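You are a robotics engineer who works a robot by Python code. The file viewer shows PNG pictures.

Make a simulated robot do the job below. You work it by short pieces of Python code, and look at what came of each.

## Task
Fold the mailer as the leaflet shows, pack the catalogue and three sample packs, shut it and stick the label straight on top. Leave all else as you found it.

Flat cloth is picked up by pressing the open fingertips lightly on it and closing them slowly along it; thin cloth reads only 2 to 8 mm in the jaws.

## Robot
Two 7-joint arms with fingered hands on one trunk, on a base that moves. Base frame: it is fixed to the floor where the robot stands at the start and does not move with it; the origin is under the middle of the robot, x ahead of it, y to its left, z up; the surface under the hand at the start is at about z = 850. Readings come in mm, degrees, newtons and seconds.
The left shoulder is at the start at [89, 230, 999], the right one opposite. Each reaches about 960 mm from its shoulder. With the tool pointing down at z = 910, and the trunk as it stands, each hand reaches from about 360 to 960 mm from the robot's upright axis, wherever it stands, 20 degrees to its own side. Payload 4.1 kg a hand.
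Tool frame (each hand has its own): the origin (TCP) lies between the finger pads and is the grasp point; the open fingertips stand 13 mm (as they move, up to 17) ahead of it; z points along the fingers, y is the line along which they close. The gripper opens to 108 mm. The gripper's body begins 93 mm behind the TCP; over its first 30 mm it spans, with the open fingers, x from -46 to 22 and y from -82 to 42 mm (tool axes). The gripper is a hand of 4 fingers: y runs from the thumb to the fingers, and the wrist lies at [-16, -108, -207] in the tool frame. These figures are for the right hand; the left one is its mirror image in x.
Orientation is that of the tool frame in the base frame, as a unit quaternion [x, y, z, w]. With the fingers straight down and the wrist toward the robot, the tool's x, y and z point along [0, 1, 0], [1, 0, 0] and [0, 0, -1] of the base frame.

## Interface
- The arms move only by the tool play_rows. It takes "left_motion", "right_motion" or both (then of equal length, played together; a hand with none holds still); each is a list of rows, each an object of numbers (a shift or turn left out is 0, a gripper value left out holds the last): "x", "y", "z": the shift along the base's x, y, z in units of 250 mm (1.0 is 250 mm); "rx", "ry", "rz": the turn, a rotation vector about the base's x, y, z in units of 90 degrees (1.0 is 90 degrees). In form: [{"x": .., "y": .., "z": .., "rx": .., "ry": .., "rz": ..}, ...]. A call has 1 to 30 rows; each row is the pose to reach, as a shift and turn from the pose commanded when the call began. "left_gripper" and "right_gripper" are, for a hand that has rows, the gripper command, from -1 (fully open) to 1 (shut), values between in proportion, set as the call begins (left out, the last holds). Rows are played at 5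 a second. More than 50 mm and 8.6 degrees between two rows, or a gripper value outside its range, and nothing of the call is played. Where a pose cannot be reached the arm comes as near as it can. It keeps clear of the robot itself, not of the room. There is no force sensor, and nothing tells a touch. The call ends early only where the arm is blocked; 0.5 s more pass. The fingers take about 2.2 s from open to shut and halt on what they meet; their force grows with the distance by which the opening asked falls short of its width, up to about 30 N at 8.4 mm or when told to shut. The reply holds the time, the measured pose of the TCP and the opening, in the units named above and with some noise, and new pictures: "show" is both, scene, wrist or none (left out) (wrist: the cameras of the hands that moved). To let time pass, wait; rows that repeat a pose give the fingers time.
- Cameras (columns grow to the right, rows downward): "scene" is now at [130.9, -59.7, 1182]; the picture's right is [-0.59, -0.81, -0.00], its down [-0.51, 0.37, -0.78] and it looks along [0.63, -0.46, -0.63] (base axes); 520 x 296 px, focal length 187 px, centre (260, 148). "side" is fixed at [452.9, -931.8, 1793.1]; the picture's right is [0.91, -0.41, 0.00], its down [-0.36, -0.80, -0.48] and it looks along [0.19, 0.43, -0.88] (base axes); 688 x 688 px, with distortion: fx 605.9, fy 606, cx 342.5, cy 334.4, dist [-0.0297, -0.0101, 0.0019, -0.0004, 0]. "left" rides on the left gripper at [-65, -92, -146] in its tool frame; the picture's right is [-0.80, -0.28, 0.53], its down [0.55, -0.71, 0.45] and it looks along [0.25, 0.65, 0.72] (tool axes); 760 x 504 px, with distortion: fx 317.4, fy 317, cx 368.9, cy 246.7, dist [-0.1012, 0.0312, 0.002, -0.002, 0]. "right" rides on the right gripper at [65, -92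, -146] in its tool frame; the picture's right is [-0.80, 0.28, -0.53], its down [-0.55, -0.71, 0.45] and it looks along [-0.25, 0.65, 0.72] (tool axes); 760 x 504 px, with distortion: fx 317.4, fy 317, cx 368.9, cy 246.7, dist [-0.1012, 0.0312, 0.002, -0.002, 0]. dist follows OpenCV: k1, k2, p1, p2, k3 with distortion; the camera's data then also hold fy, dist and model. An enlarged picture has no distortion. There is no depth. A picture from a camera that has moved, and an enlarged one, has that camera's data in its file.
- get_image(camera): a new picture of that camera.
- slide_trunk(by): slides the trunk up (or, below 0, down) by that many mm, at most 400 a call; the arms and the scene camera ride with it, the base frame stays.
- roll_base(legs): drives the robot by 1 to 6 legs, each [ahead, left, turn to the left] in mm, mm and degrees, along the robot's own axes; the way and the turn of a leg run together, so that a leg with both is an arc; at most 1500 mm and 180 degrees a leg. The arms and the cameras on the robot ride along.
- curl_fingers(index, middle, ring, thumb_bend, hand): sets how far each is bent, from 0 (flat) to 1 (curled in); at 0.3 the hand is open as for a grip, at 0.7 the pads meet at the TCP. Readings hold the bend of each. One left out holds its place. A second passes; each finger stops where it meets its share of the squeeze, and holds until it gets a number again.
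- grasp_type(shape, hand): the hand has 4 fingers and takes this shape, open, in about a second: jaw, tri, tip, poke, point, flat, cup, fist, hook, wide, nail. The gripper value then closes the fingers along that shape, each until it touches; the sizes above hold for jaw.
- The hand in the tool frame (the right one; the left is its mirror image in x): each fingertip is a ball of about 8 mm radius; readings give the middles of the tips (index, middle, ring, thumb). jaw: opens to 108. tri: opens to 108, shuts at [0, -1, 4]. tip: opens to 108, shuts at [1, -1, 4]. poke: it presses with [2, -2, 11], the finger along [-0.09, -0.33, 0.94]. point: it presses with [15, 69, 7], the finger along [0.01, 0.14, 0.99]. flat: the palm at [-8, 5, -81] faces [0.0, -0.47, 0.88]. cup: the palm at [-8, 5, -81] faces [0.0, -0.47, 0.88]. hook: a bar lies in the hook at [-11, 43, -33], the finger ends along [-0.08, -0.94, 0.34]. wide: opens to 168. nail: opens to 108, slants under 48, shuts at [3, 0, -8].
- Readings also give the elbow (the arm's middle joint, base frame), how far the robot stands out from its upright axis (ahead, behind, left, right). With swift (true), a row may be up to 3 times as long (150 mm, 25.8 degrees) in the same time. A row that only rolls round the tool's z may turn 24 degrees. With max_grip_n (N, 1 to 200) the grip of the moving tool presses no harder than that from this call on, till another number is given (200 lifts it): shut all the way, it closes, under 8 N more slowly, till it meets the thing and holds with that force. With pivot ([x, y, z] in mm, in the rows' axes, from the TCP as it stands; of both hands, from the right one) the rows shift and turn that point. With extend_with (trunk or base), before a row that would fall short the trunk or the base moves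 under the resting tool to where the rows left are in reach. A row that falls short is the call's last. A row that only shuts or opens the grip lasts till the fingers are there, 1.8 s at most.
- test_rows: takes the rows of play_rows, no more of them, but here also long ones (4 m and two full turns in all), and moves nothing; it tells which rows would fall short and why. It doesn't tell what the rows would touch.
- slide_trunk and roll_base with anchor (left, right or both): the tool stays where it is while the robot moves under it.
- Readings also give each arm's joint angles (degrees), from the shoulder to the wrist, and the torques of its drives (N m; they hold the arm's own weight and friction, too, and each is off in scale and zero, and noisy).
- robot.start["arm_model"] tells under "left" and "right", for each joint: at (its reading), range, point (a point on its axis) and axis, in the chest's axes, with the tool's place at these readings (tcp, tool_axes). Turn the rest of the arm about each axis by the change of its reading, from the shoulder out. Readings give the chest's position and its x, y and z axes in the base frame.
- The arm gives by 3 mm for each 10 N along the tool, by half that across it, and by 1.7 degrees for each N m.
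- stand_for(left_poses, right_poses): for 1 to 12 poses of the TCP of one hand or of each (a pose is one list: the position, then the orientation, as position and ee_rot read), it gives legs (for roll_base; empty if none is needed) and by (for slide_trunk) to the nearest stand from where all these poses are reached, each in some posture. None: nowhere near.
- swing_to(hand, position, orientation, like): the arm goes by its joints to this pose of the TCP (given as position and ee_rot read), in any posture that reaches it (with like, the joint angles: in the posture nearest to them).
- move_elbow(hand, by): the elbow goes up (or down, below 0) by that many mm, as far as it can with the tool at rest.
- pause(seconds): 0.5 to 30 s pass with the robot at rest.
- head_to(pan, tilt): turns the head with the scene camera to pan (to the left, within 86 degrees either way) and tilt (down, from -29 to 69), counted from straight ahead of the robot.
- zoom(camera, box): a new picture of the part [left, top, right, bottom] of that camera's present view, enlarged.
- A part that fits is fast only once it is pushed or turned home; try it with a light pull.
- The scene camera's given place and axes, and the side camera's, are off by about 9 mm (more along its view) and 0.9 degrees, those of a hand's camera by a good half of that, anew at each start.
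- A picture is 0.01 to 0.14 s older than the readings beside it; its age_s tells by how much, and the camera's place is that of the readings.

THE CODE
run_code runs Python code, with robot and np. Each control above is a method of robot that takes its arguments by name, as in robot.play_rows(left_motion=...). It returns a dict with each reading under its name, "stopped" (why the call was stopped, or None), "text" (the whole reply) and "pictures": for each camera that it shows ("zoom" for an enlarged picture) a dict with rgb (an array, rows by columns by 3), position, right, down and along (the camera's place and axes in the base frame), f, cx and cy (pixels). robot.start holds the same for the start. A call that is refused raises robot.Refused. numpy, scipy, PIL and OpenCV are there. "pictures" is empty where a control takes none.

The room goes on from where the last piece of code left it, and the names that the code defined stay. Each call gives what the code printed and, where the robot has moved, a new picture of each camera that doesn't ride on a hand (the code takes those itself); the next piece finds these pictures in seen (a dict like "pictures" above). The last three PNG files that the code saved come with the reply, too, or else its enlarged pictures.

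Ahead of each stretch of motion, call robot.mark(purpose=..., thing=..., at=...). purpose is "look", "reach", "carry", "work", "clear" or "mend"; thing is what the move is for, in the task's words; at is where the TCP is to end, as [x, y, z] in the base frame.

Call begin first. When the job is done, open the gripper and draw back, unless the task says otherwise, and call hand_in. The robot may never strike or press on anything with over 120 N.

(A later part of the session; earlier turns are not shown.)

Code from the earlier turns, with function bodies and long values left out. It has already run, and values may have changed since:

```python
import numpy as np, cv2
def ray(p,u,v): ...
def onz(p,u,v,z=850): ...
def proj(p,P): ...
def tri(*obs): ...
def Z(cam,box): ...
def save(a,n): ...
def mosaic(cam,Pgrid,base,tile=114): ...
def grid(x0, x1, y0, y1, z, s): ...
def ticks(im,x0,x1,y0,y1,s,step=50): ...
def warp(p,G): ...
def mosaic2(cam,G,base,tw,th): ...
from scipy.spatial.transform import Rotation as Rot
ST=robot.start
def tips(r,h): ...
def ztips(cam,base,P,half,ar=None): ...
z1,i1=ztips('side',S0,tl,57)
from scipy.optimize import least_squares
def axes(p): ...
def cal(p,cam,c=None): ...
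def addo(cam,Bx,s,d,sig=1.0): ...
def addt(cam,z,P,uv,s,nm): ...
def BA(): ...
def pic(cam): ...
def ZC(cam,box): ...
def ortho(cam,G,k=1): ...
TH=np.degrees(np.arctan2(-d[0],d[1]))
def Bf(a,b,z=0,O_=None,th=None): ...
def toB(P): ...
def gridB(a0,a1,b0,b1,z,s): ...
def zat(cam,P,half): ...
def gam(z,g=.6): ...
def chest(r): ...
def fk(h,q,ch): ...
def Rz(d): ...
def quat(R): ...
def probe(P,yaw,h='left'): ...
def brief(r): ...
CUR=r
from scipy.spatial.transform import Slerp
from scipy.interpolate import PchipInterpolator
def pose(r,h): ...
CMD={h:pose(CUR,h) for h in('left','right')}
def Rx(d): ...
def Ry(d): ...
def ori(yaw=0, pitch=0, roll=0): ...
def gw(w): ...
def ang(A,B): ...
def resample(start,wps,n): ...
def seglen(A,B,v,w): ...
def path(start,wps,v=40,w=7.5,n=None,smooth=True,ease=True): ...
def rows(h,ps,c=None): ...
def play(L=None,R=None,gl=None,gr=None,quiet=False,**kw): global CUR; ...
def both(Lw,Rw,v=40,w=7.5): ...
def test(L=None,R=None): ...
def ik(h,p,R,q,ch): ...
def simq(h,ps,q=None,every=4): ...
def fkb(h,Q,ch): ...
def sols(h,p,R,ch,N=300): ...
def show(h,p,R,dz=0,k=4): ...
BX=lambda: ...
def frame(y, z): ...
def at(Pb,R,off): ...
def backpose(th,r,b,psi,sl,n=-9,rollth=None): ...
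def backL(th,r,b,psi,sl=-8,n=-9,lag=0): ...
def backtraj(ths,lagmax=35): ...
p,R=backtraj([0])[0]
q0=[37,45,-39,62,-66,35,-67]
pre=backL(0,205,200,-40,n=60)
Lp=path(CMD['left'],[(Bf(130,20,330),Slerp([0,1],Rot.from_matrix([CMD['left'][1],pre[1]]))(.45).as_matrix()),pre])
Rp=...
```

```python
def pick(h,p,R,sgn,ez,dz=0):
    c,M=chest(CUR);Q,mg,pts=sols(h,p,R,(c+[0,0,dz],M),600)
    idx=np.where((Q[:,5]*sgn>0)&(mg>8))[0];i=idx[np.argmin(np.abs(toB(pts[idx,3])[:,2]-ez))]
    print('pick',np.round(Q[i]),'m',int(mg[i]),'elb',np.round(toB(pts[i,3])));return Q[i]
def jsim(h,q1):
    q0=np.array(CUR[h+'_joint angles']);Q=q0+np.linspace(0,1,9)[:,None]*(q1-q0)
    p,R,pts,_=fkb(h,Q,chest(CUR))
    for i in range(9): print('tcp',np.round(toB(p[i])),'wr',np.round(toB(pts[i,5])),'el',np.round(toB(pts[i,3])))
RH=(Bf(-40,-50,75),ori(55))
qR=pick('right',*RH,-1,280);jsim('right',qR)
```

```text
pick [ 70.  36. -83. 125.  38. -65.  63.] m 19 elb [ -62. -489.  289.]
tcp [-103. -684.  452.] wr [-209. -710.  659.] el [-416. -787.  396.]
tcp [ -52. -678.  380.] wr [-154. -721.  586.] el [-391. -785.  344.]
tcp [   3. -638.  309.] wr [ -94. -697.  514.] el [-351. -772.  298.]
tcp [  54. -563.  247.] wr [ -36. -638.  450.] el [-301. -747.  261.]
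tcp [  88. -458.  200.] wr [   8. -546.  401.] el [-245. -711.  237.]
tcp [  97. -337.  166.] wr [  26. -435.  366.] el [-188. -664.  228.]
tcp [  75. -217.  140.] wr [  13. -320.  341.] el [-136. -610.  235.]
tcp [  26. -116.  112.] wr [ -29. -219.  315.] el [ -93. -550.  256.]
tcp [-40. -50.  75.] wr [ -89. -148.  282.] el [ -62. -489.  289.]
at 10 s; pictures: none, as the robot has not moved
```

```python
V=(Bf(20,-260,380),ori(45,10))
qV=pick('right',*V,-1,400);jsim('right',qV)
simq('right',path(V,[RH]),qV)
```

```text
pick [ 68.  67. -31. 134.  80. -78.  43.] m 9 elb [-144. -661.  394.]
tcp [-103. -684.  452.] wr [-209. -710.  659.] el [-416. -787.  396.]
tcp [ -73. -661.  428.] wr [-182. -701.  631.] el [-393. -786.  372.]
tcp [ -41. -626.  408.] wr [-152. -681.  606.] el [-363. -781.  353.]
tcp [ -11. -580.  394.] wr [-122. -649.  587.] el [-328. -771.  340.]
tcp [  15. -524.  385.] wr [ -95. -606.  575.] el [-289. -757.  334.]
tcp [  32. -460.  382.] wr [ -74. -554.  568.] el [-249. -739.  336.]
tcp [  39. -392.  381.] wr [ -62. -496.  565.] el [-210. -717.  347.]
tcp [  35. -324.  382.] wr [ -60. -434.  565.] el [-174. -691.  367.]
tcp [  20. -260.  380.] wr [ -69. -372.  565.] el [-144. -661.  394.]
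right 3 [ 64  55 -44 138  63 -79  50] e 0 elbB [-106. -609.  331.] wrB [ -76. -296.  468.]
right 7 [ 60  39 -60 133  45 -79  51] e 0 elbB [ -88. -530.  248.] wrB [ -84. -204.  353.]
right 10 [ 57  30 -68 124  37 -76  50] e 0 elbB [ -92. -480.  204.] wrB [ -89. -148.  282.]
at 10 s; pictures: none, as the robot has not moved
```

```python
pre=backL(0,156,194,-36,sl=18,n=40)
robot.mark(purpose='reach',thing='mailer lid, to raise the back wall',at=pre[0].tolist())
r=robot.grasp_type(shape='point',hand='left');CUR=r;print(r['left_fingertips'],r['left_bend'])
mid=(Bf(130,30,340),Slerp([0,1],Rot.from_matrix([CMD['left'][1],pre[1]]))(.45).as_matrix())
Lp=path(CMD['left'],[mid,pre],v=46,w=8);test(L=Lp)
play(L=Lp)
robot.mark(purpose='reach',thing='mailer floor, to hold it down',at=RH[0].tolist())
r=robot.swing_to(hand='right',position=V[0].tolist(),orientation=quat(V[1]),like=qV.tolist());CUR=r;brief(r)
CMD['right']=V
test(R=path(V,[RH]))
```

```text
[[-15.6, 70.4, -0.9], [10.7, -9.0, -54.6], [26.9, -10.7, -64.4], [-11.4, 37.6, -30.4]] [0.27, 0.96, 0.98, 1.0]
every row is in reach
left fingertips at the last pose, as now bent (base frame): [[1060.0, -4.0, 891.0], [1024.0, 7.0, 982.0], [1005.0, 7.0, 987.0], [1048.0, 10.0, 931.0]]
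t 16.7 stopped None
left [1058.6, -30.7, 957.0] B [240.6 171.6 107. ] w 103.8 point q [65.4, 58.8, -73.1, 64.4, -71.1, 45.2, -33.3] elb [720.5, 330.4, 1183.2]
right [384.3, -660.0, 1300.1] B [ -99.5 -685.7  450.1] w 107.7 jaw q [-12.4, 90.0, 65.3, 117.1, 100.0, -103.4, 26.0] elb [54.9, -616.0, 1244.6]
left joints allow a turn about the tool's z of: [70.0, -120.0]
left err [-0.9  2.6  1.6] 0.1
t 20.6 stopped None
left [1057.6, -30.2, 956.3] B [239.5 171.6 106.3] w 103.8 point q [66.6, 59.5, -75.7, 65.0, -69.3, 44.0, -33.5] elb [723.9, 330.2, 1188.6]
right [674.8, -326.2, 1229.0] B [  20.2 -259.7  379. ] w 107.7 jaw q [72.7, 71.5, -36.5, 135.1, 82.1, -72.8, 44.8] elb [337.1, -622.1, 1272.3]
every row is in reach
right fingertips at the last pose, as now bent (base frame): [[759.0, -73.0, 921.0], [769.0, -89.0, 921.0], [778.0, -105.0, 925.0], [661.0, -147.0, 923.0]]
at 21 s; pictures: scene, side
```

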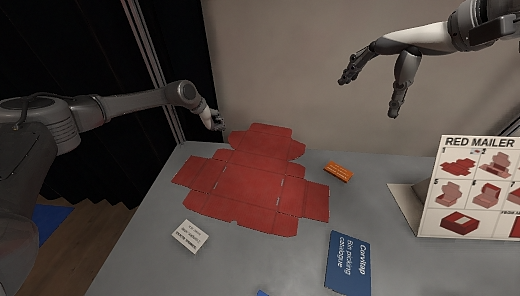

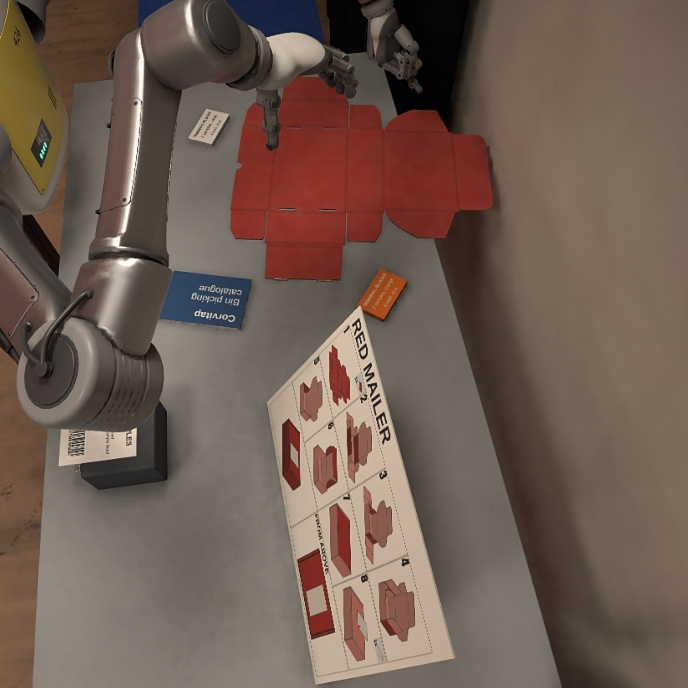

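```python
tl=tips(CUR,'left');print(toB(tl))
def mark(z,P,r=8,col=(0,255,0),g=.6):
    im=gam(z,g).copy()
    for q,X in zip(proj(z,np.array(P)),P):
        cv2.circle(im,tuple(int(a) for a in q),max(2,int(r*z['f']/((X-z['position'])@z['along']))),col,1)
    return im
save(mark(zat('side',tl[0]+[-30,20,50],70),tl),'a.png')
save(cv2.resize(mark(zat('scene',tl[0]+[-30,60,60],70),tl),None,fx=2,fy=2),'b.png')
save(mark(pic('left'),tl),'c.png')
```

```text
[[231.6 195.6  42.6]
 [189.6 195.4 132.1]
 [173.6 186.6 137.2]
 [216.  203.1  82.7]]
at 21 s; pictures: a.png, b.png, c.png
```

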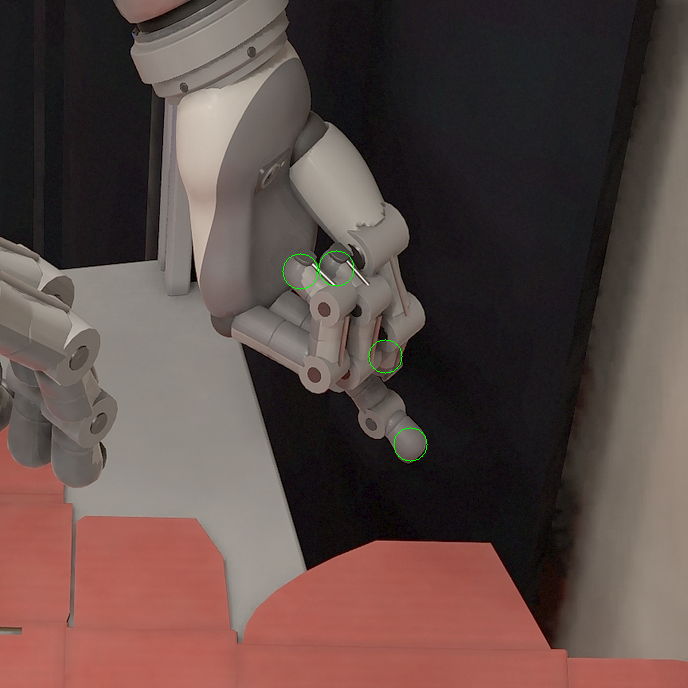

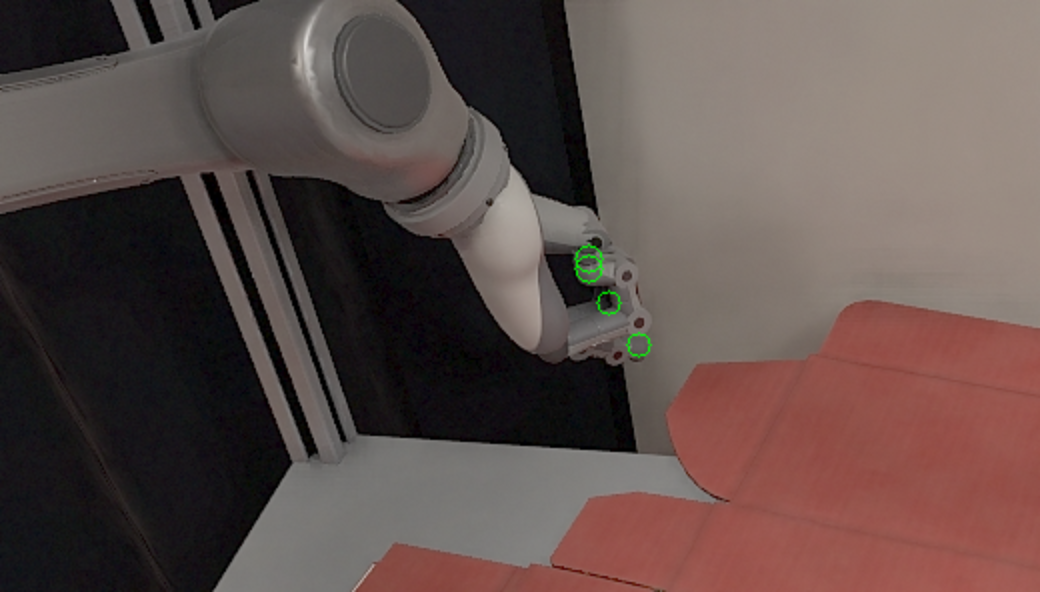

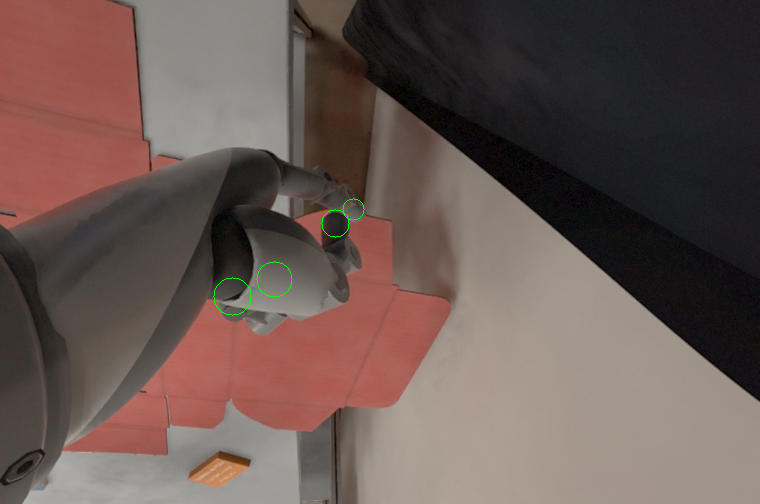

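```python
zs=zat('side',tl[0]+[-30,20,50],70);zc=zat('scene',tl[0]+[-30,60,60],70)
p,R=pose(CUR,'left')
for n,a,b in[('ringMCP',(226,322),(556,345)),('ringPIP',(316,374),(640,321)),('ringDIP',(325,308),(626,275)),('idxDIP',(372,424),(617,355))]:
    X,e=tri((zs,*a),(zc,b[0]/2,b[1]/2));print(n,(X-p)@R,e)
# side view of the open jaw from the first pictures, on the plane of the index
pl,Rl=pose(ST,'left');zz=cal(z1,'side')
for n,uv,x in[('MCP',(318,140),-8),('PIP',(386,277),-17),('DIP',(420,338),-17),('thCMC',(95,140),0),('thMCP',(70,308),-3),('thIP',(46,398),-3)]:
    o,d=ray(zz,*uv);o=(o-pl)@Rl;d=d@Rl;print(n,o+d*(x-o[0])/d[0])
save(cv2.resize(gam(zat('scene',tl[0]+[-25,25,30],30)),None,fx=2,fy=2),'a.png')
```

```text
ringMCP [ 35.1  30.2 -87.1] [1.0, 1.0]
ringPIP [ 37.8  17.6 -39.3] [0.5, 0.5]
ringDIP [ 32.9  -9.3 -50. ] [0.5, 0.5]
idxDIP [ -9.5  68.3 -18.6] [0.6, 0.6]
MCP [ -8.   33.  -82.1]
PIP [-17.   46.2 -38.3]
DIP [-17.   54.9 -13.5]
thCMC [  0.  -27.6 -95.6]
thMCP [ -3.  -43.7 -47.4]
thIP [ -3.  -55.5 -19.6]
at 21 s; pictures: a.png
```

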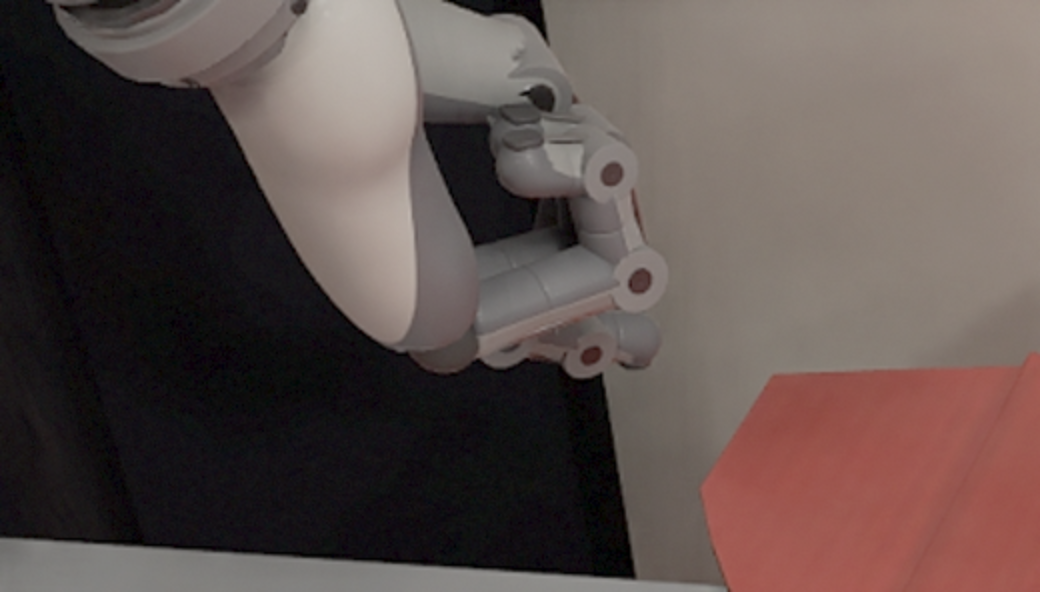

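```python
def backL(th,r,b,psi,sl=-8,n=-9,lag=0):
    t=np.radians(th);er=np.array([np.cos(t),0,np.sin(t)]);en=np.array([-np.sin(t),0,np.cos(t)]);eb=np.array([0,1.,0])
    P=np.array([76.5,0,1])+r*er+n*en+b*eb
    d=np.cos(np.radians(psi))*er+np.sin(np.radians(psi))*eb
    z=np.cos(np.radians(sl))*d-np.sin(np.radians(sl))*en
    R=frame(-en,z);R=Rot.from_rotvec(BX()@d*np.radians(lag)).as_matrix()@R
    return at(P,R,[-15.6,70.4,-.9])
# correct my record of the commanded left pose by the offset seen at rest
CMD['left']=(CMD['left'][0]+BX()@np.array([-1.2,2.0,1.0]),CMD['left'][1])
r=robot.curl_fingers(thumb_bend=0.3,hand='left');CUR=r;print(r['left_fingertips'])
w1=backL(0,153,194,-36,sl=10,n=-18,lag=8);w2=backL(0,163,172,-37,sl=3,n=-20,lag=12);w3=backL(0,174,149,-38,sl=-5,n=-23,lag=15)
print('lead check: ring MCP',toB(w3[0]+w3[1]@[30,31,-86]),'wrist',toB(w3[0]+w3[1]@[16,-108,-207]),'cam',toB(w3[0]+w3[1]@[-65,-92,-146]))
RH=(Bf(-45,-45,32),ori(48))
robot.mark(purpose='reach',thing='mailer floor and lid',at=RH[0].tolist())
Lp,Rp=both([w1,w2,w3],[(Bf(-30,-90,130),ori(48,3)),RH],v=34)
test(Lp,Rp)
r=play(Lp,Rp,gr=gw(26))
print(toB(tips(r,'left')),toB(tips(r,'right')),r['right_fingertips'])
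save(mark(pic('left'),tips(r,'left')[:1]),'a.png')
```

```text
[[-14.8, 66.9, 0.2], [11.1, -8.5, -61.8], [26.7, -10.2, -68.5], [7.2, -61.2, 1.9]]
lead check: ring MCP [148.8 162.1  -3.1] wrist [ 32.2 228.3 124.1] cam [131.1 253.9 134.8]
every row is in reach
left fingertips at the last pose, as now bent (base frame): [[1056.0, -56.0, 832.0], [988.0, -14.0, 892.0], [970.0, -16.0, 889.0], [1003.0, -73.0, 949.0]]
right fingertips at the last pose, as now bent (base frame): [[761.0, -72.0, 878.0], [769.0, -90.0, 878.0], [776.0, -106.0, 882.0], [654.0, -134.0, 880.0]]
t 26.6 stopped None
left [1027.7, -59.8, 900.5] B [225.1 132.1  50.5] w 116.0 fingers q [49.6, 55.7, -67.7, 71.2, -73.8, 14.3, -52.2] elb [691.5, 346.8, 1099.6]
right [709.0, -103.6, 880.9] B [-44.2 -43.9  30.9] w 25.9 jaw q [55.9, 28.4, -75.3, 121.4, 28.6, -75.4, 60.0] elb [479.0, -468.5, 1038.2]
left joints allow a turn about the tool's z of: [10.0, -80.0]|right joints allow a turn about the tool's z of: [50.0, -230.0]
left err [-0.8  6.   8.7] 4.4
right err [ 0.8  1.1 -1.1] 0.2
[[248.1 157.6 -10.5]
 [169.1 161.4  54.7]
 [154.1 153.8  51.7]
 [210.4 112.4 107.1]] [[-36.8 -21.2  27.5]
 [-22.9 -35.4  27.2]
 [-10.  -46.   31.7]
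 [-57.7 -61.7  28. ]] [[9.7, 21.8, 3.4], [-10.1, 20.6, 3.8], [-26.8, 21.3, -0.7], [-1.8, -22.3, 2.9]]
at 27 s; pictures: scene, side, a.png
```

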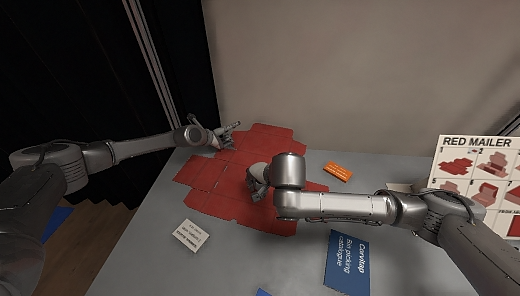

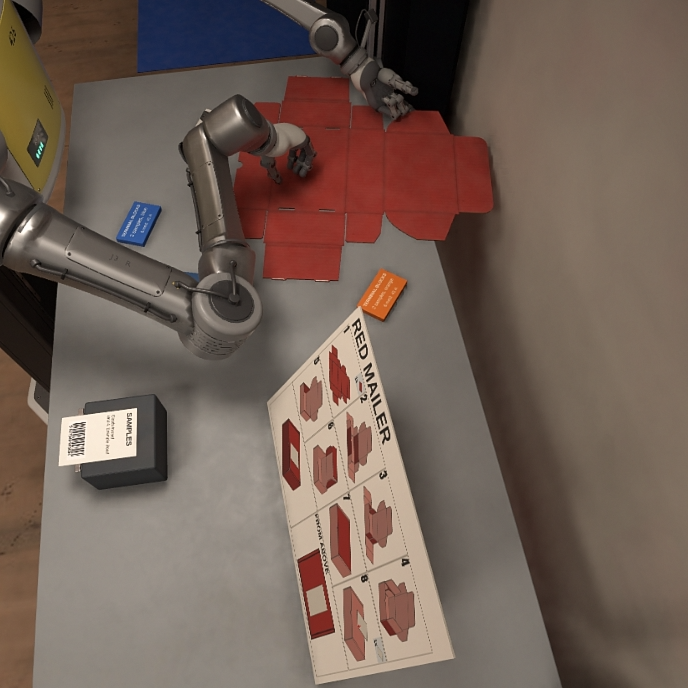

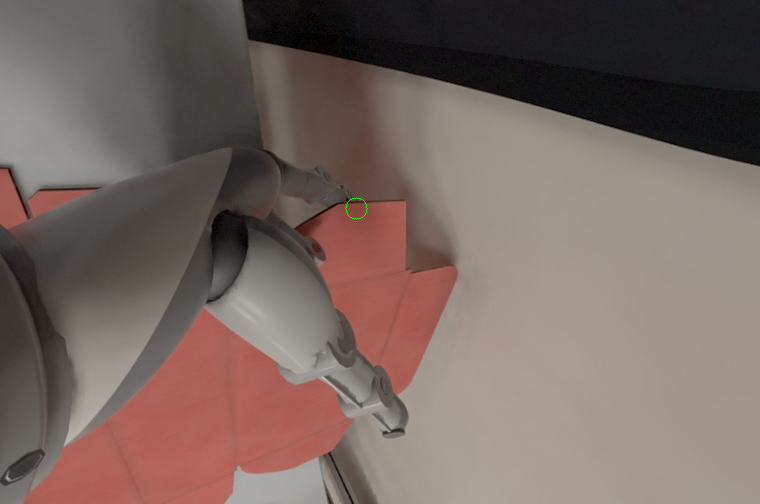

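```python
w3=backL(0,174,150,-38,sl=-5,n=-20,lag=-15)
print('ring MCP',toB(w3[0]+w3[1]@[30,31,-86]),'idx MCP',toB(w3[0]+w3[1]@[-12,33,-83]),'wrist',toB(w3[0]+w3[1]@[16,-108,-207]),'cam',toB(w3[0]+w3[1]@[-65,-92,-146]))
```

```text
ring MCP [158.9 176.1  23.6] idx MCP [186.1 205.8  11. ] wrist [ 83.1 294.5 143.5] cam [178.6 315.7 112.3]
at 27 s; pictures: none, as the robot has not moved
```

```python
w3=backL(0,174,150,-37,sl=-2,n=-19,lag=-2)
print('ring MCP',toB(w3[0]+w3[1]@[30,31,-86]),'idx MCP',toB(w3[0]+w3[1]@[-12,33,-83]),'wrist',toB(w3[0]+w3[1]@[16,-108,-207]),'cam',toB(w3[0]+w3[1]@[-65,-92,-146]))
robot.mark(purpose='mend',thing='left knuckle off the mailer',at=w3[0].tolist())
r=play(L=path(CMD['left'],[w3],w=6))
print(toB(tips(r,'left')))
BB=(-200,420,-320,320)
save(ticks(ortho('side',gridB(*BB,2,2)),*BB,2,50),'a.png')
```

```text
ring MCP [154.8 166.6  20. ] idx MCP [182.5 198.3  16.6] wrist [ 65.6 257.3 154.1] cam [163.2 284.5 137.4]
t 27.8 stopped None
left [1045.5, -59.9, 902.7] B [241.2 139.6  52.7] w 115.7 fingers q [45.9, 51.8, -57.6, 65.0, -60.3, 28.0, -55.1] elb [688.2, 338.7, 1071.7]
right [711.8, -102.3, 881.1] B [-42.2 -41.5  31.1] w 25.9 jaw q [55.9, 28.5, -75.3, 121.9, 28.4, -75.8, 60.2] elb [479.0, -468.5, 1038.2]
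left joints allow a turn about the tool's z of: [20.0, -60.0]
left err [-0.1 -0.8 -0.2] 0.5
[[251.1 147.3 -15.2]
 [185.1 168.1  59.6]
 [170.4 159.7  61.7]
 [238.4 136.  114.2]]
at 28 s; pictures: scene, side, a.png
```

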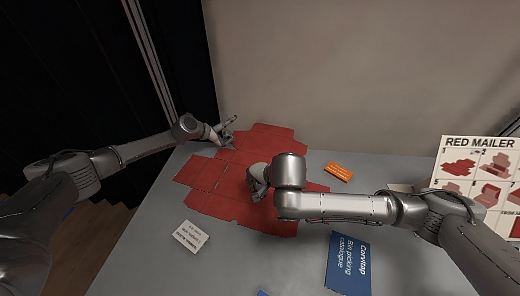

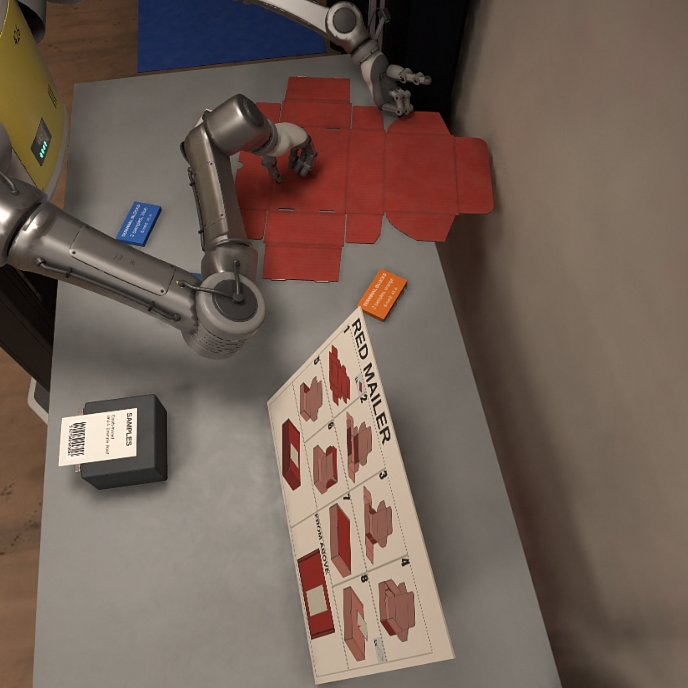

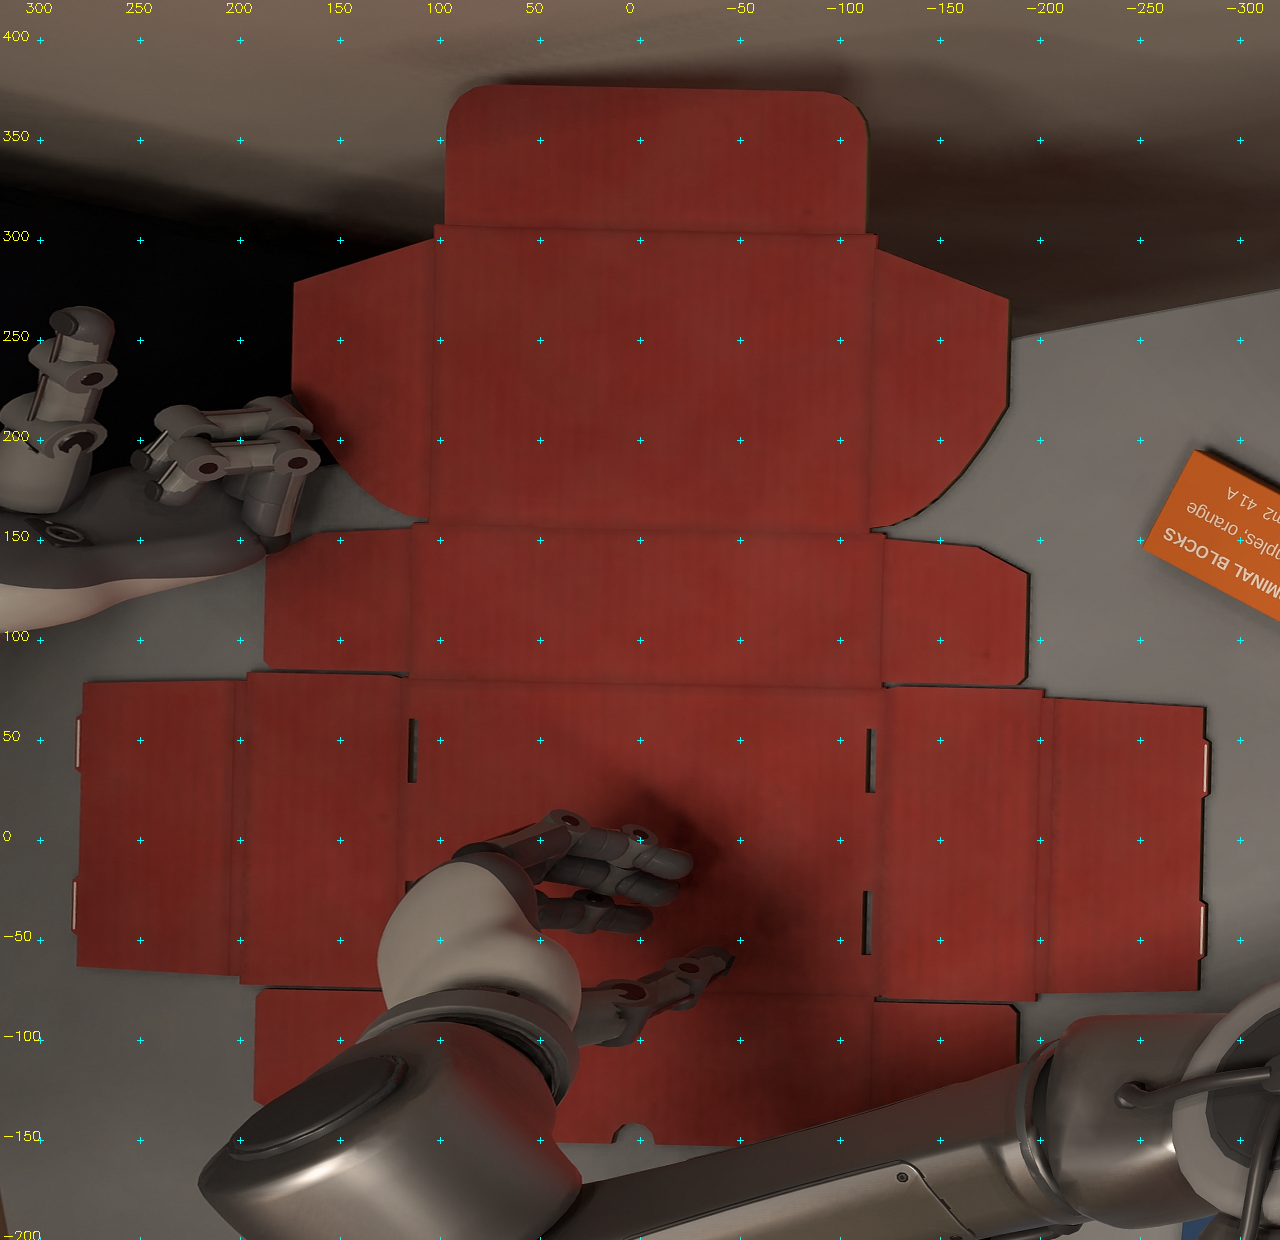

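```python
print(CUR['robot x, y, heading'],CUR['chest position'])
POST=Bf(131,360)[:2]
O=Bf(2.2,0)*np.array([1,1,0]);TH-=1.27
def sync(h): CMD[h]=pose(CUR,h)
TIPL=np.array(CUR['left_fingertips'][0]);print(TIPL)
def backL(th,r,b,psi,sl=-8,n=-9,lag=0):
    t=np.radians(th);er=np.array([np.cos(t),0,np.sin(t)]);en=np.array([-np.sin(t),0,np.cos(t)]);eb=np.array([0,1.,0])
    P=np.array([76.5,0,1])+r*er+n*en+b*eb
    d=np.cos(np.radians(psi))*er+np.sin(np.radians(psi))*eb
    z=np.cos(np.radians(sl))*d-np.sin(np.radians(sl))*en
    R=frame(-en,z);R=Rot.from_rotvec(BX()@d*np.radians(lag)).as_matrix()@R
    return at(P,R,TIPL)
KB=PchipInterpolator([0,15,30,60,90,135],[[170,152,-36,-2,-16,-2],[169,148,-42,-4,-15,-4],[164,142,-53,-7,-13,-8],[150,135,-76,-14,-10,-25],[145,134,-90,-17,-9,-42],[145,134,-96,-17,-9,-60]])
bt=lambda ths:[backL(t,*KB(t)) for t in ths]
for t in range(0,131,10):
    p,R=bt([t])[0];w=p+R@[16,-108,-207];c=p+R@[-65,-92,-146]
    print(t,'wr',toB(w),round(np.linalg.norm(w[:2]-POST)),'cam',toB(c),round(np.linalg.norm(c[:2]-POST)),'MCP',toB(p+R@[30,31,-86]))
T=bt(np.arange(4,121,4));simq('left',T);test(L=T)
```

```text
[207.7, -4.9, -19.8] [213.5, -9.0, 1215.1]
[-14.9  67.4   1. ]
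0 wr [ 58.7 257.5 154. ] 122 cam [155.7 286.5 137.3] 84 MCP [149.4 168.5  19.9]
10 wr [ 38.6 271.2 146. ] 123 cam [138.7 293.7 146.5] 71 MCP [145.7 172.9  31.9]
20 wr [ 26.2 291.7 136.7] 118 cam [126.6 303.8 154.3] 59 MCP [140.4 180.   43.7]
30 wr [ 23.6 318.  130.5] 107 cam [120.7 315.6 163.9] 47 MCP [133.7 189.9  55.4]
40 wr [ 28.  343.8 130.6] 95 cam [118.5 326.6 175.9] 36 MCP [125.9 200.3  67.4]
50 wr [ 35.4 365.  139.5] 85 cam [117.5 333.1 192.3] 30 MCP [116.5 209.9  80.2]
60 wr [ 36.2 377.5 154.6] 86 cam [109.5 334.  211.8] 31 MCP [104.4 217.1  93.2]
70 wr [ 27.8 383.6 171.6] 95 cam [ 93.  331.3 231.1] 42 MCP [ 89.  222.4 105.1]
80 wr [ 11.1 385.4 186.9] 112 cam [ 69.4 326.2 247.4] 63 MCP [ 70.2 226.  114.3]
90 wr [-14.6 384.2 194.6] 137 cam [ 37.7 321.2 256.5] 93 MCP [ 48.5 227.8 118.9]
100 wr [-45.6 382.  193.2] 168 cam [  1.1 317.  257.4] 128 MCP [ 25.3 228.6 118.3]
110 wr [-77.9 379.4 184.4] 199 cam [-36.9 313.  251.1] 165 MCP [  2.1 229.  112.6]
120 wr [-109.3  376.9  167.3] 231 cam [-74.6 309.8 236.8] 202 MCP [-19.9 229.1 101.7]
130 wr [-137.3  375.2  141.8] 258 cam [-109.8  307.9  214.3] 237 MCP [-39.2 228.9  85.7]
left 3 [ 35  47 -40  68 -52  30 -84] e 0 elbB [-299.  335.  163.] wrB [ 30. 282. 141.]
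left 7 [  30   43  -28   64  -45   47 -110] e 0 elbB [-310.  318.  134.] wrB [ 24. 323. 130.]
left 11 [  33   43  -26   57  -41   66 -124] e 0 elbB [-297.  319.  144.] wrB [ 34. 361. 137.]
left 15 [  34   46  -26   57  -41   76 -132] e 0 elbB [-297.  332.  161.] wrB [ 33. 381. 161.]
left 19 [  31   50  -25   65  -44   78 -137] e 0 elbB [-321.  353.  170.] wrB [ 11. 385. 187.]
left 23 [  24   53  -21   75  -46   74 -142] e 0 elbB [-365.  371.  164.] wrB [-33. 383. 195.]
left 27 [  15   54  -15   84  -48   69 -150] e 0 elbB [-417.  376.  149.] wrB [-85. 379. 182.]
left 29 [  10   53  -12   87  -49   68 -156] e 0 elbB [-442.  371.  137.] wrB [-110.  377.  167.]
every row is in reach
left fingertips at the last pose, as now bent (base frame): [[840.0, 32.0, 982.0], [819.0, 130.0, 988.0], [815.0, 140.0, 973.0], [743.0, 111.0, 1016.0]]
at 28 s; pictures: scene, side
```

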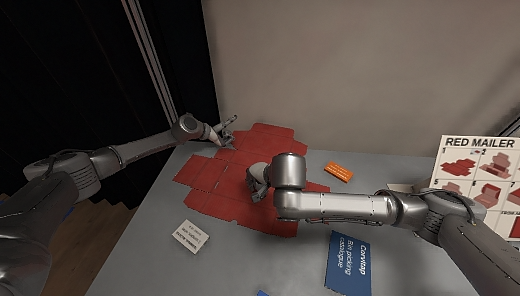

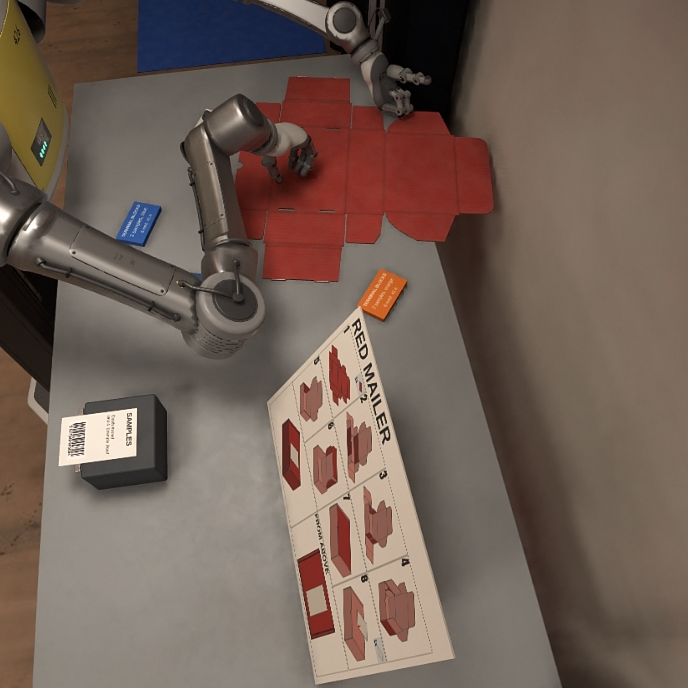

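```python
KB=PchipInterpolator([0,15,30,60,90,135],[[170,152,-36,-2,-16,-2],[169,149,-38,-2,-16,-2],[166,146,-45,-2,-15,-1],[154,138,-66,-2,-14,-6],[145,134,-88,-12,-10,-36],[145,134,-96,-17,-9,-62]])
for t in range(0,131,10):
    p,R=bt([t])[0];w=p+R@[16,-108,-207];c=p+R@[-65,-92,-146]
    print(t,'wr',toB(w),round(np.linalg.norm(w[:2]-POST)),'cam',toB(c),round(np.linalg.norm(c[:2]-POST)),'MCP',toB(p+R@[30,31,-86]))
T=bt(np.arange(4,121,4));simq('left',T);test(L=T)
```

```text
0 wr [ 58.7 257.5 154. ] 122 cam [155.7 286.5 137.3] 84 MCP [149.4 168.5  19.9]
10 wr [ 33.7 258.9 148.8] 136 cam [132.7 286.1 149.3] 78 MCP [144.8 168.2  32.2]
20 wr [ 12.  264.8 140.5] 146 cam [110.4 287.5 158.9] 76 MCP [138.  170.6  43.5]
30 wr [ -4.7 277.5 131.4] 152 cam [ 90.1 291.1 168.5] 78 MCP [129.5 177.   53.7]
40 wr [-16.2 294.  124.5] 153 cam [ 71.8 296.4 177.2] 82 MCP [119.6 184.7  63.3]
50 wr [-23.9 312.2 122.8] 153 cam [ 55.  301.4 187.7] 90 MCP [108.5 193.3  72.7]
60 wr [-31.4 328.1 126.7] 156 cam [ 36.5 304.1 199.9] 103 MCP [ 96.1 201.8  82.6]
70 wr [-31.  350.1 143.2] 152 cam [ 28.  311.1 217.7] 106 MCP [ 82.4 212.2  95.1]
80 wr [-26.  369.  171.1] 147 cam [ 27.8 315.9 240.5] 104 MCP [ 66.1 221.4 108.8]
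90 wr [-35.5 375.5 188. ] 157 cam [ 14.5 314.8 254. ] 117 MCP [ 45.9 225.7 116.8]
100 wr [-58.2 376.7 189.5] 179 cam [-12.7 312.8 255.7] 142 MCP [ 23.6 227.5 117.3]
110 wr [-84.  376.5 183.6] 205 cam [-42.9 310.6 250.7] 172 MCP [  0.8 228.4 112.6]
120 wr [-111.3  375.6  169. ] 232 cam [-75.1 308.8 238. ] 203 MCP [-21.1 228.8 102.2]
130 wr [-137.4  374.8  145.2] 258 cam [-107.4  307.7  217. ] 235 MCP [-40.4 228.8  86.4]
left 3 [ 35  50 -44  72 -58  22 -75] e 0 elbB [-301.  344.  173.] wrB [ 20. 261. 144.]
left 7 [  25   43  -27   75  -54   29 -103] e 0 elbB [-338.  321.  118.] wrB [ -8. 280. 130.]
left 11 [  21   39  -18   75  -50   42 -126] e 0 elbB [-355.  307.   96.] wrB [-23. 308. 123.]
left 15 [  20   40  -14   75  -49   53 -141] e 0 elbB [-365.  314.   98.] wrB [-34. 336. 131.]
left 19 [  23   47  -17   73  -49   67 -143] e 0 elbB [-357.  346.  136.] wrB [-26. 369. 171.]
left 23 [  21   51  -16   78  -50   71 -144] e 0 elbB [-379.  364.  148.] wrB [-49. 376. 190.]
left 27 [  14   52  -13   85  -51   69 -149] e 0 elbB [-420.  370.  140.] wrB [-90. 376. 181.]
left 29 [   9   52  -10   87  -51   69 -153] e 0 elbB [-443.  367.  131.] wrB [-112.  376.  169.]
every row is in reach
left fingertips at the last pose, as now bent (base frame): [[840.0, 32.0, 982.0], [818.0, 130.0, 989.0], [814.0, 139.0, 974.0], [742.0, 110.0, 1017.0]]
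at 28 s; pictures: scene, side
```

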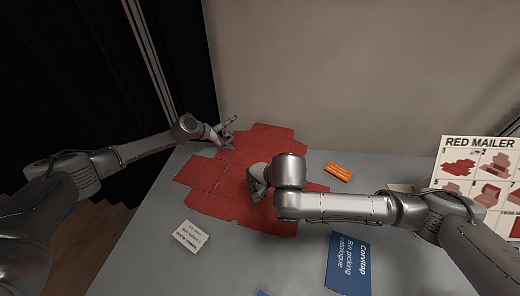

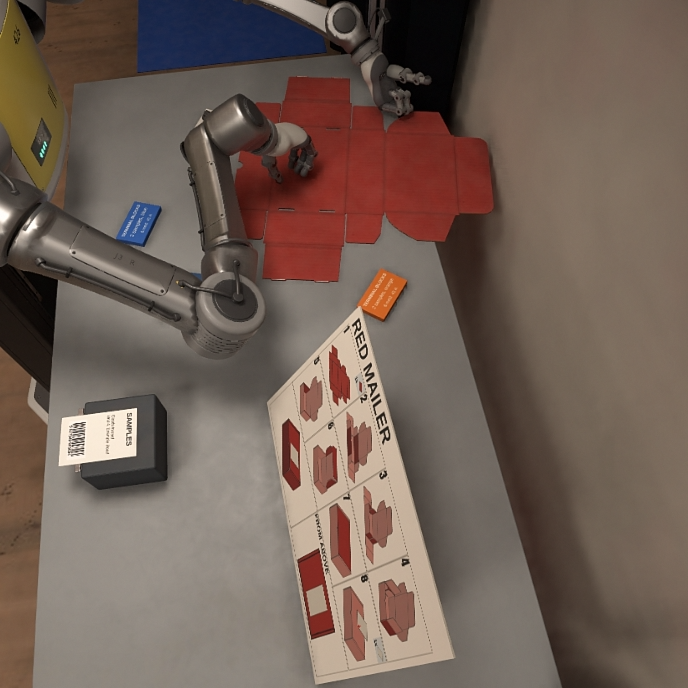

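```python
def T4(R=np.eye(3),t=(0,0,0)):
    M=np.eye(4);M[:3,:3]=R;M[:3,3]=t;return M
ANG=dict(F=0,K=0,lid=0,tuck=0,wL=0,wR=0,eFL=0,eFR=0,eKL=0,eKR=0,oL=0,oR=0,sL=0,sR=0,iL=0,iR=0)
def panels(A):
    out={}
    def put(n,M,pts): out[n]=(np.c_[np.array(pts,float),np.zeros(len(pts)),np.ones(len(pts))]@M.T)[:,:3]
    M0=T4(t=(0,0,1));put('floor',M0,[(-77,-120),(-77,120),(77,120),(77,-120)])
    MK=M0@T4(Ry(-A['K']),(76.7,0,0));MF=M0@T4(Ry(A['F']),(-76.7,0,0))
    put('K',MK,[(0,-118),(0,118),(77,118),(77,-118)]);put('F',MF,[(0,-118),(0,118),(-77,118),(-77,-118)])
    ML=MK@T4(Ry(-A['lid']),(77,0,0));put('lid',ML,[(0,-110),(0,110),(148.5,110),(148.5,-110)])
    put('tuck',ML@T4(Ry(-A['tuck']),(148.5,0,0)),[(0,-105),(0,105),(55,105),(72,88),(72,-88),(55,-105)])
    for s,k in((1,'L'),(-1,'R')):
        sp=lambda P:[(a,s*b) for a,b in P]
        put('w'+k,ML@T4(Rx(s*A['w'+k]),(0,s*110,0)),sp([(3,0),(8,20),(36,50),(65,68),(118,68),(142,0)]))
        e=[(3,0),(3,69),(6,72),(58,72),(71,47),(74,0)]
        put('eK'+k,MK@T4(Rx(s*A['eK'+k]),(0,s*118,0)),sp(e));put('eF'+k,MF@T4(Rx(s*A['eF'+k]),(0,s*118,0)),sp([(-a,b) for a,b in e]))
        Mo=M0@T4(Rx(s*A['o'+k]),(0,s*121,0));put('o'+k,Mo,sp([(-78,0),(-78,77),(78,77),(78,0)]))
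        Ms=Mo@T4(Rx(s*A['s'+k]),(0,s*77,0));Mi=Ms@T4(Rx(s*A['i'+k]),(0,s*6.3,0))
        put('i'+k,Mi,sp([(-74,0),(-71,76),(71,76),(74,0)]))
    return out
def overlay(z,A=None,g=.7,only=None):
    im=gam(z,g).copy()
    for n,P in panels(A or ANG).items():
        if only and n not in only: continue
        q=proj(z,Bf(P[:,0],P[:,1],P[:,2]));cv2.polylines(im,[np.round(q*8).astype(np.int32)],True,(0,255,0),1,cv2.LINE_AA,3)
    return im
def fit(obs,free,A=None,pose_=False):
    # obs: (pic,panel,corner,u,v)
    A=dict(A or ANG)
    def f(x):
        B=dict(A);B.update(zip(free,x));P=panels(B);d=x[len(free):] if pose_ else np.zeros(3)
        O_=Bf(d[0],d[1])
        return np.concatenate([(proj(z,Bf(*P[n][i],O_=O_,th=TH+d[2]))-[u,v])*((Bf(*P[n][i])-z['position'])@z['along'])/z['f'] for z,n,i,u,v in obs])
    s=least_squares(f,[A[k] for k in free]+([0,0,0] if pose_ else []));print(dict(zip(list(free)+['da','db','dth'],np.round(s.x,1).tolist())),'res mm',np.round(s.fun,1))
    A.update(zip(free,s.x));return A,s.x[len(free):]
sync('right');sync('left')
hold=(Bf(-46,-43,9.3),ori(48))
robot.mark(purpose='work',thing='mailer back wall',at=bt([110])[0][0].tolist())
play(R=path(CMD['right'],[hold],v=10),quiet=True)
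r=play(L=bt(np.arange(4,33,4)))
ANG['K']=32
zs=zat('side',Bf(130,0,60),150);save(overlay(zs),'a.png');save(overlay(pic('left')),'b.png')
```

```text
right err [-0.4 -0.5  6.5] 0.2
t 30.9 stopped None
left [990.9, -38.2, 976.9] B [177.4 139.8 126.9] w 118.8 fingers q [25.1, 42.6, -26.1, 74.6, -53.6, 29.8, -104.4] elb [608.1, 354.1, 969.6]
right [709.9, -100.7, 866.8] B [-45.9 -41.9  16.8] w 22.4 jaw q [54.7, 28.0, -76.6, 120.7, 26.2, -75.2, 61.5] elb [474.6, -465.3, 1030.8]
left joints allow a turn about the tool's z of: [50.0, -80.0]
left err [-1.2  1.4  0. ] 0.6
code32:26: RuntimeWarning: invalid value encountered in cast
  q=proj(z,Bf(P[:,0],P[:,1],P[:,2]));cv2.polylines(im,[np.round(q*8).astype(np.int32)],True,(0,255,0),1,cv2.LINE_AA,3)
at 31 s; pictures: scene, side, a.png, b.png
```

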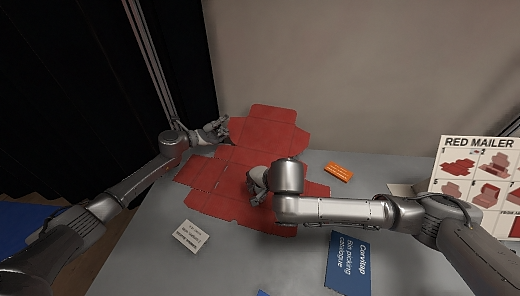

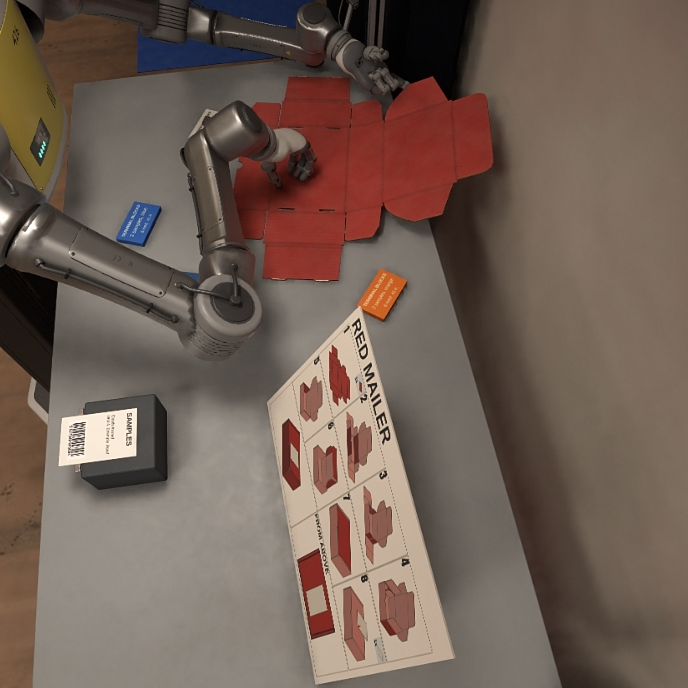

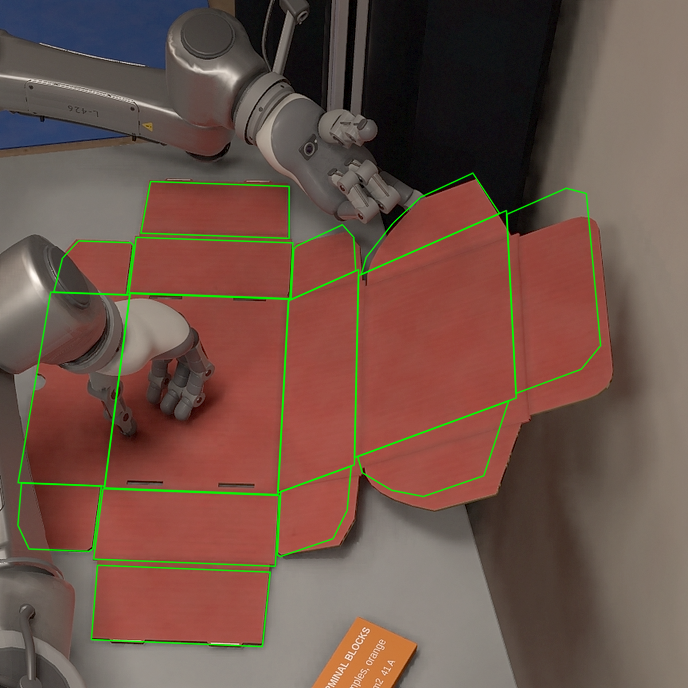

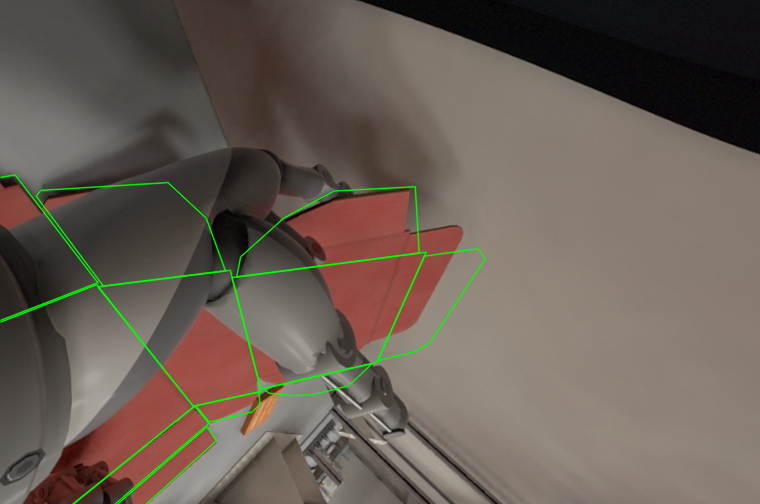

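```python
print(toB(tips(CUR,'right')),CUR['right_fingertips']);print(toB(tips(CUR,'left')))
A,_=fit([(zs,'lid',2,516,234),(zs,'lid',3,529,420),(zs,'wR',4,497,493),(zs,'wR',3,435,510),(zs,'wL',4,476,180),(zs,'eKR',3,342,543),(zs,'K',3,358,467),(zs,'lid',1,365,281)],['K','lid','wL','wR','eKR'])
save(overlay(zs,A),'a.png');save(mark(zat('left',tips(CUR,'left')[0],110),tips(CUR,'left')[:1]),'b.png')
```

```text
[[-37.8 -21.7  11.5]
 [-24.6 -33.1  13.2]
 [-11.7 -44.   17.6]
 [-59.2 -58.5  12.5]] [[7.5, 20.4, 5.3], [-9.9, 20.8, 3.6], [-26.8, 21.3, -0.7], [-1.1, -21.2, 4.3]]
[[225.  149.   73. ]
 [130.8 177.1 105.5]
 [116.5 171.2  98.4]
 [140.6 135.3 176.2]]
{'K': 26.2, 'lid': -2.2, 'wL': 14.6, 'wR': -2.6, 'eKR': -4.6} res mm [ 0.6 -0.2 -1.4 -0.1 -1.8  2.  -2.5  0.1  0.5 -0.2 -3.1  2.4 -0.2  2.4
 -3.3  0.1]
at 31 s; pictures: a.png, b.png
```

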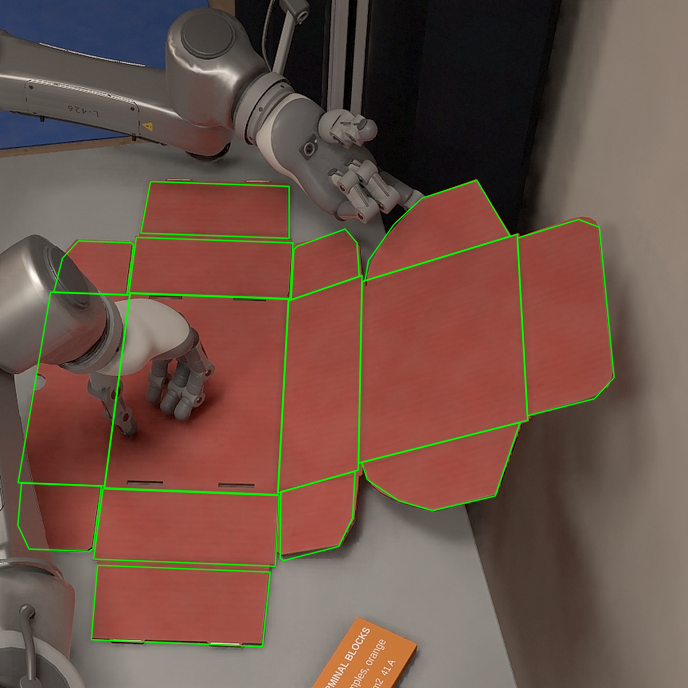

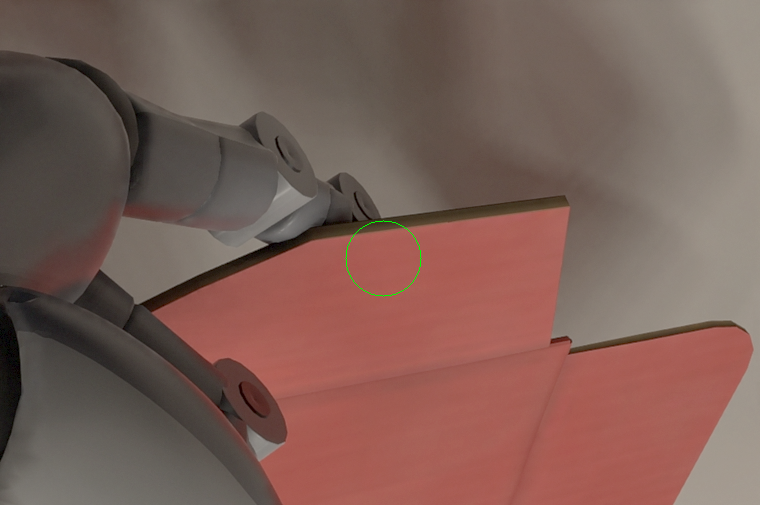

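```python
KB=PchipInterpolator([0,15,32,60,90,135],[[170,152,-36,-2,-16,-2],[169,149,-38,-2,-16,-2],[165.4,145.6,-46,-2,-15,-1],[150,130,-67,-3,-13,-6],[138,123,-88,-14,-10,-36],[138,123,-96,-17,-9,-62]])
T=bt(np.arange(36,93,4));test(L=T)
r=play(L=T)
ANG.update(K=88,lid=0,wL=8)
zs=zat('side',Bf(60,0,120),170);save(overlay(zs),'a.png');zc=zat('scene',Bf(60,0,120),130);save(cv2.resize(overlay(zc),None,fx=2,fy=2),'b.png')
```

```text
every row is in reach
left fingertips at the last pose, as now bent (base frame): [[901.0, -10.0, 989.0], [879.0, 89.0, 1001.0], [872.0, 99.0, 987.0], [810.0, 71.0, 1043.0]]
t 34.2 stopped None
left [850.9, 34.7, 1016.1] B [ 19.5 142.3 166.1] w 118.2 fingers q [22.1, 48.8, -16.8, 74.9, -49.5, 72.2, -144.5] elb [597.4, 393.4, 991.9]
right [708.7, -101.2, 866.2] B [-46.7 -42.9  16.2] w 27.0 jaw q [54.7, 28.0, -76.6, 120.6, 26.6, -75.1, 61.3] elb [474.6, -465.3, 1030.8]
left joints allow a turn about the tool's z of: [30.0, -90.0]
left err [-0.4  1.1  1.6] 0.6
at 34 s; pictures: scene, side, a.png, b.png
```

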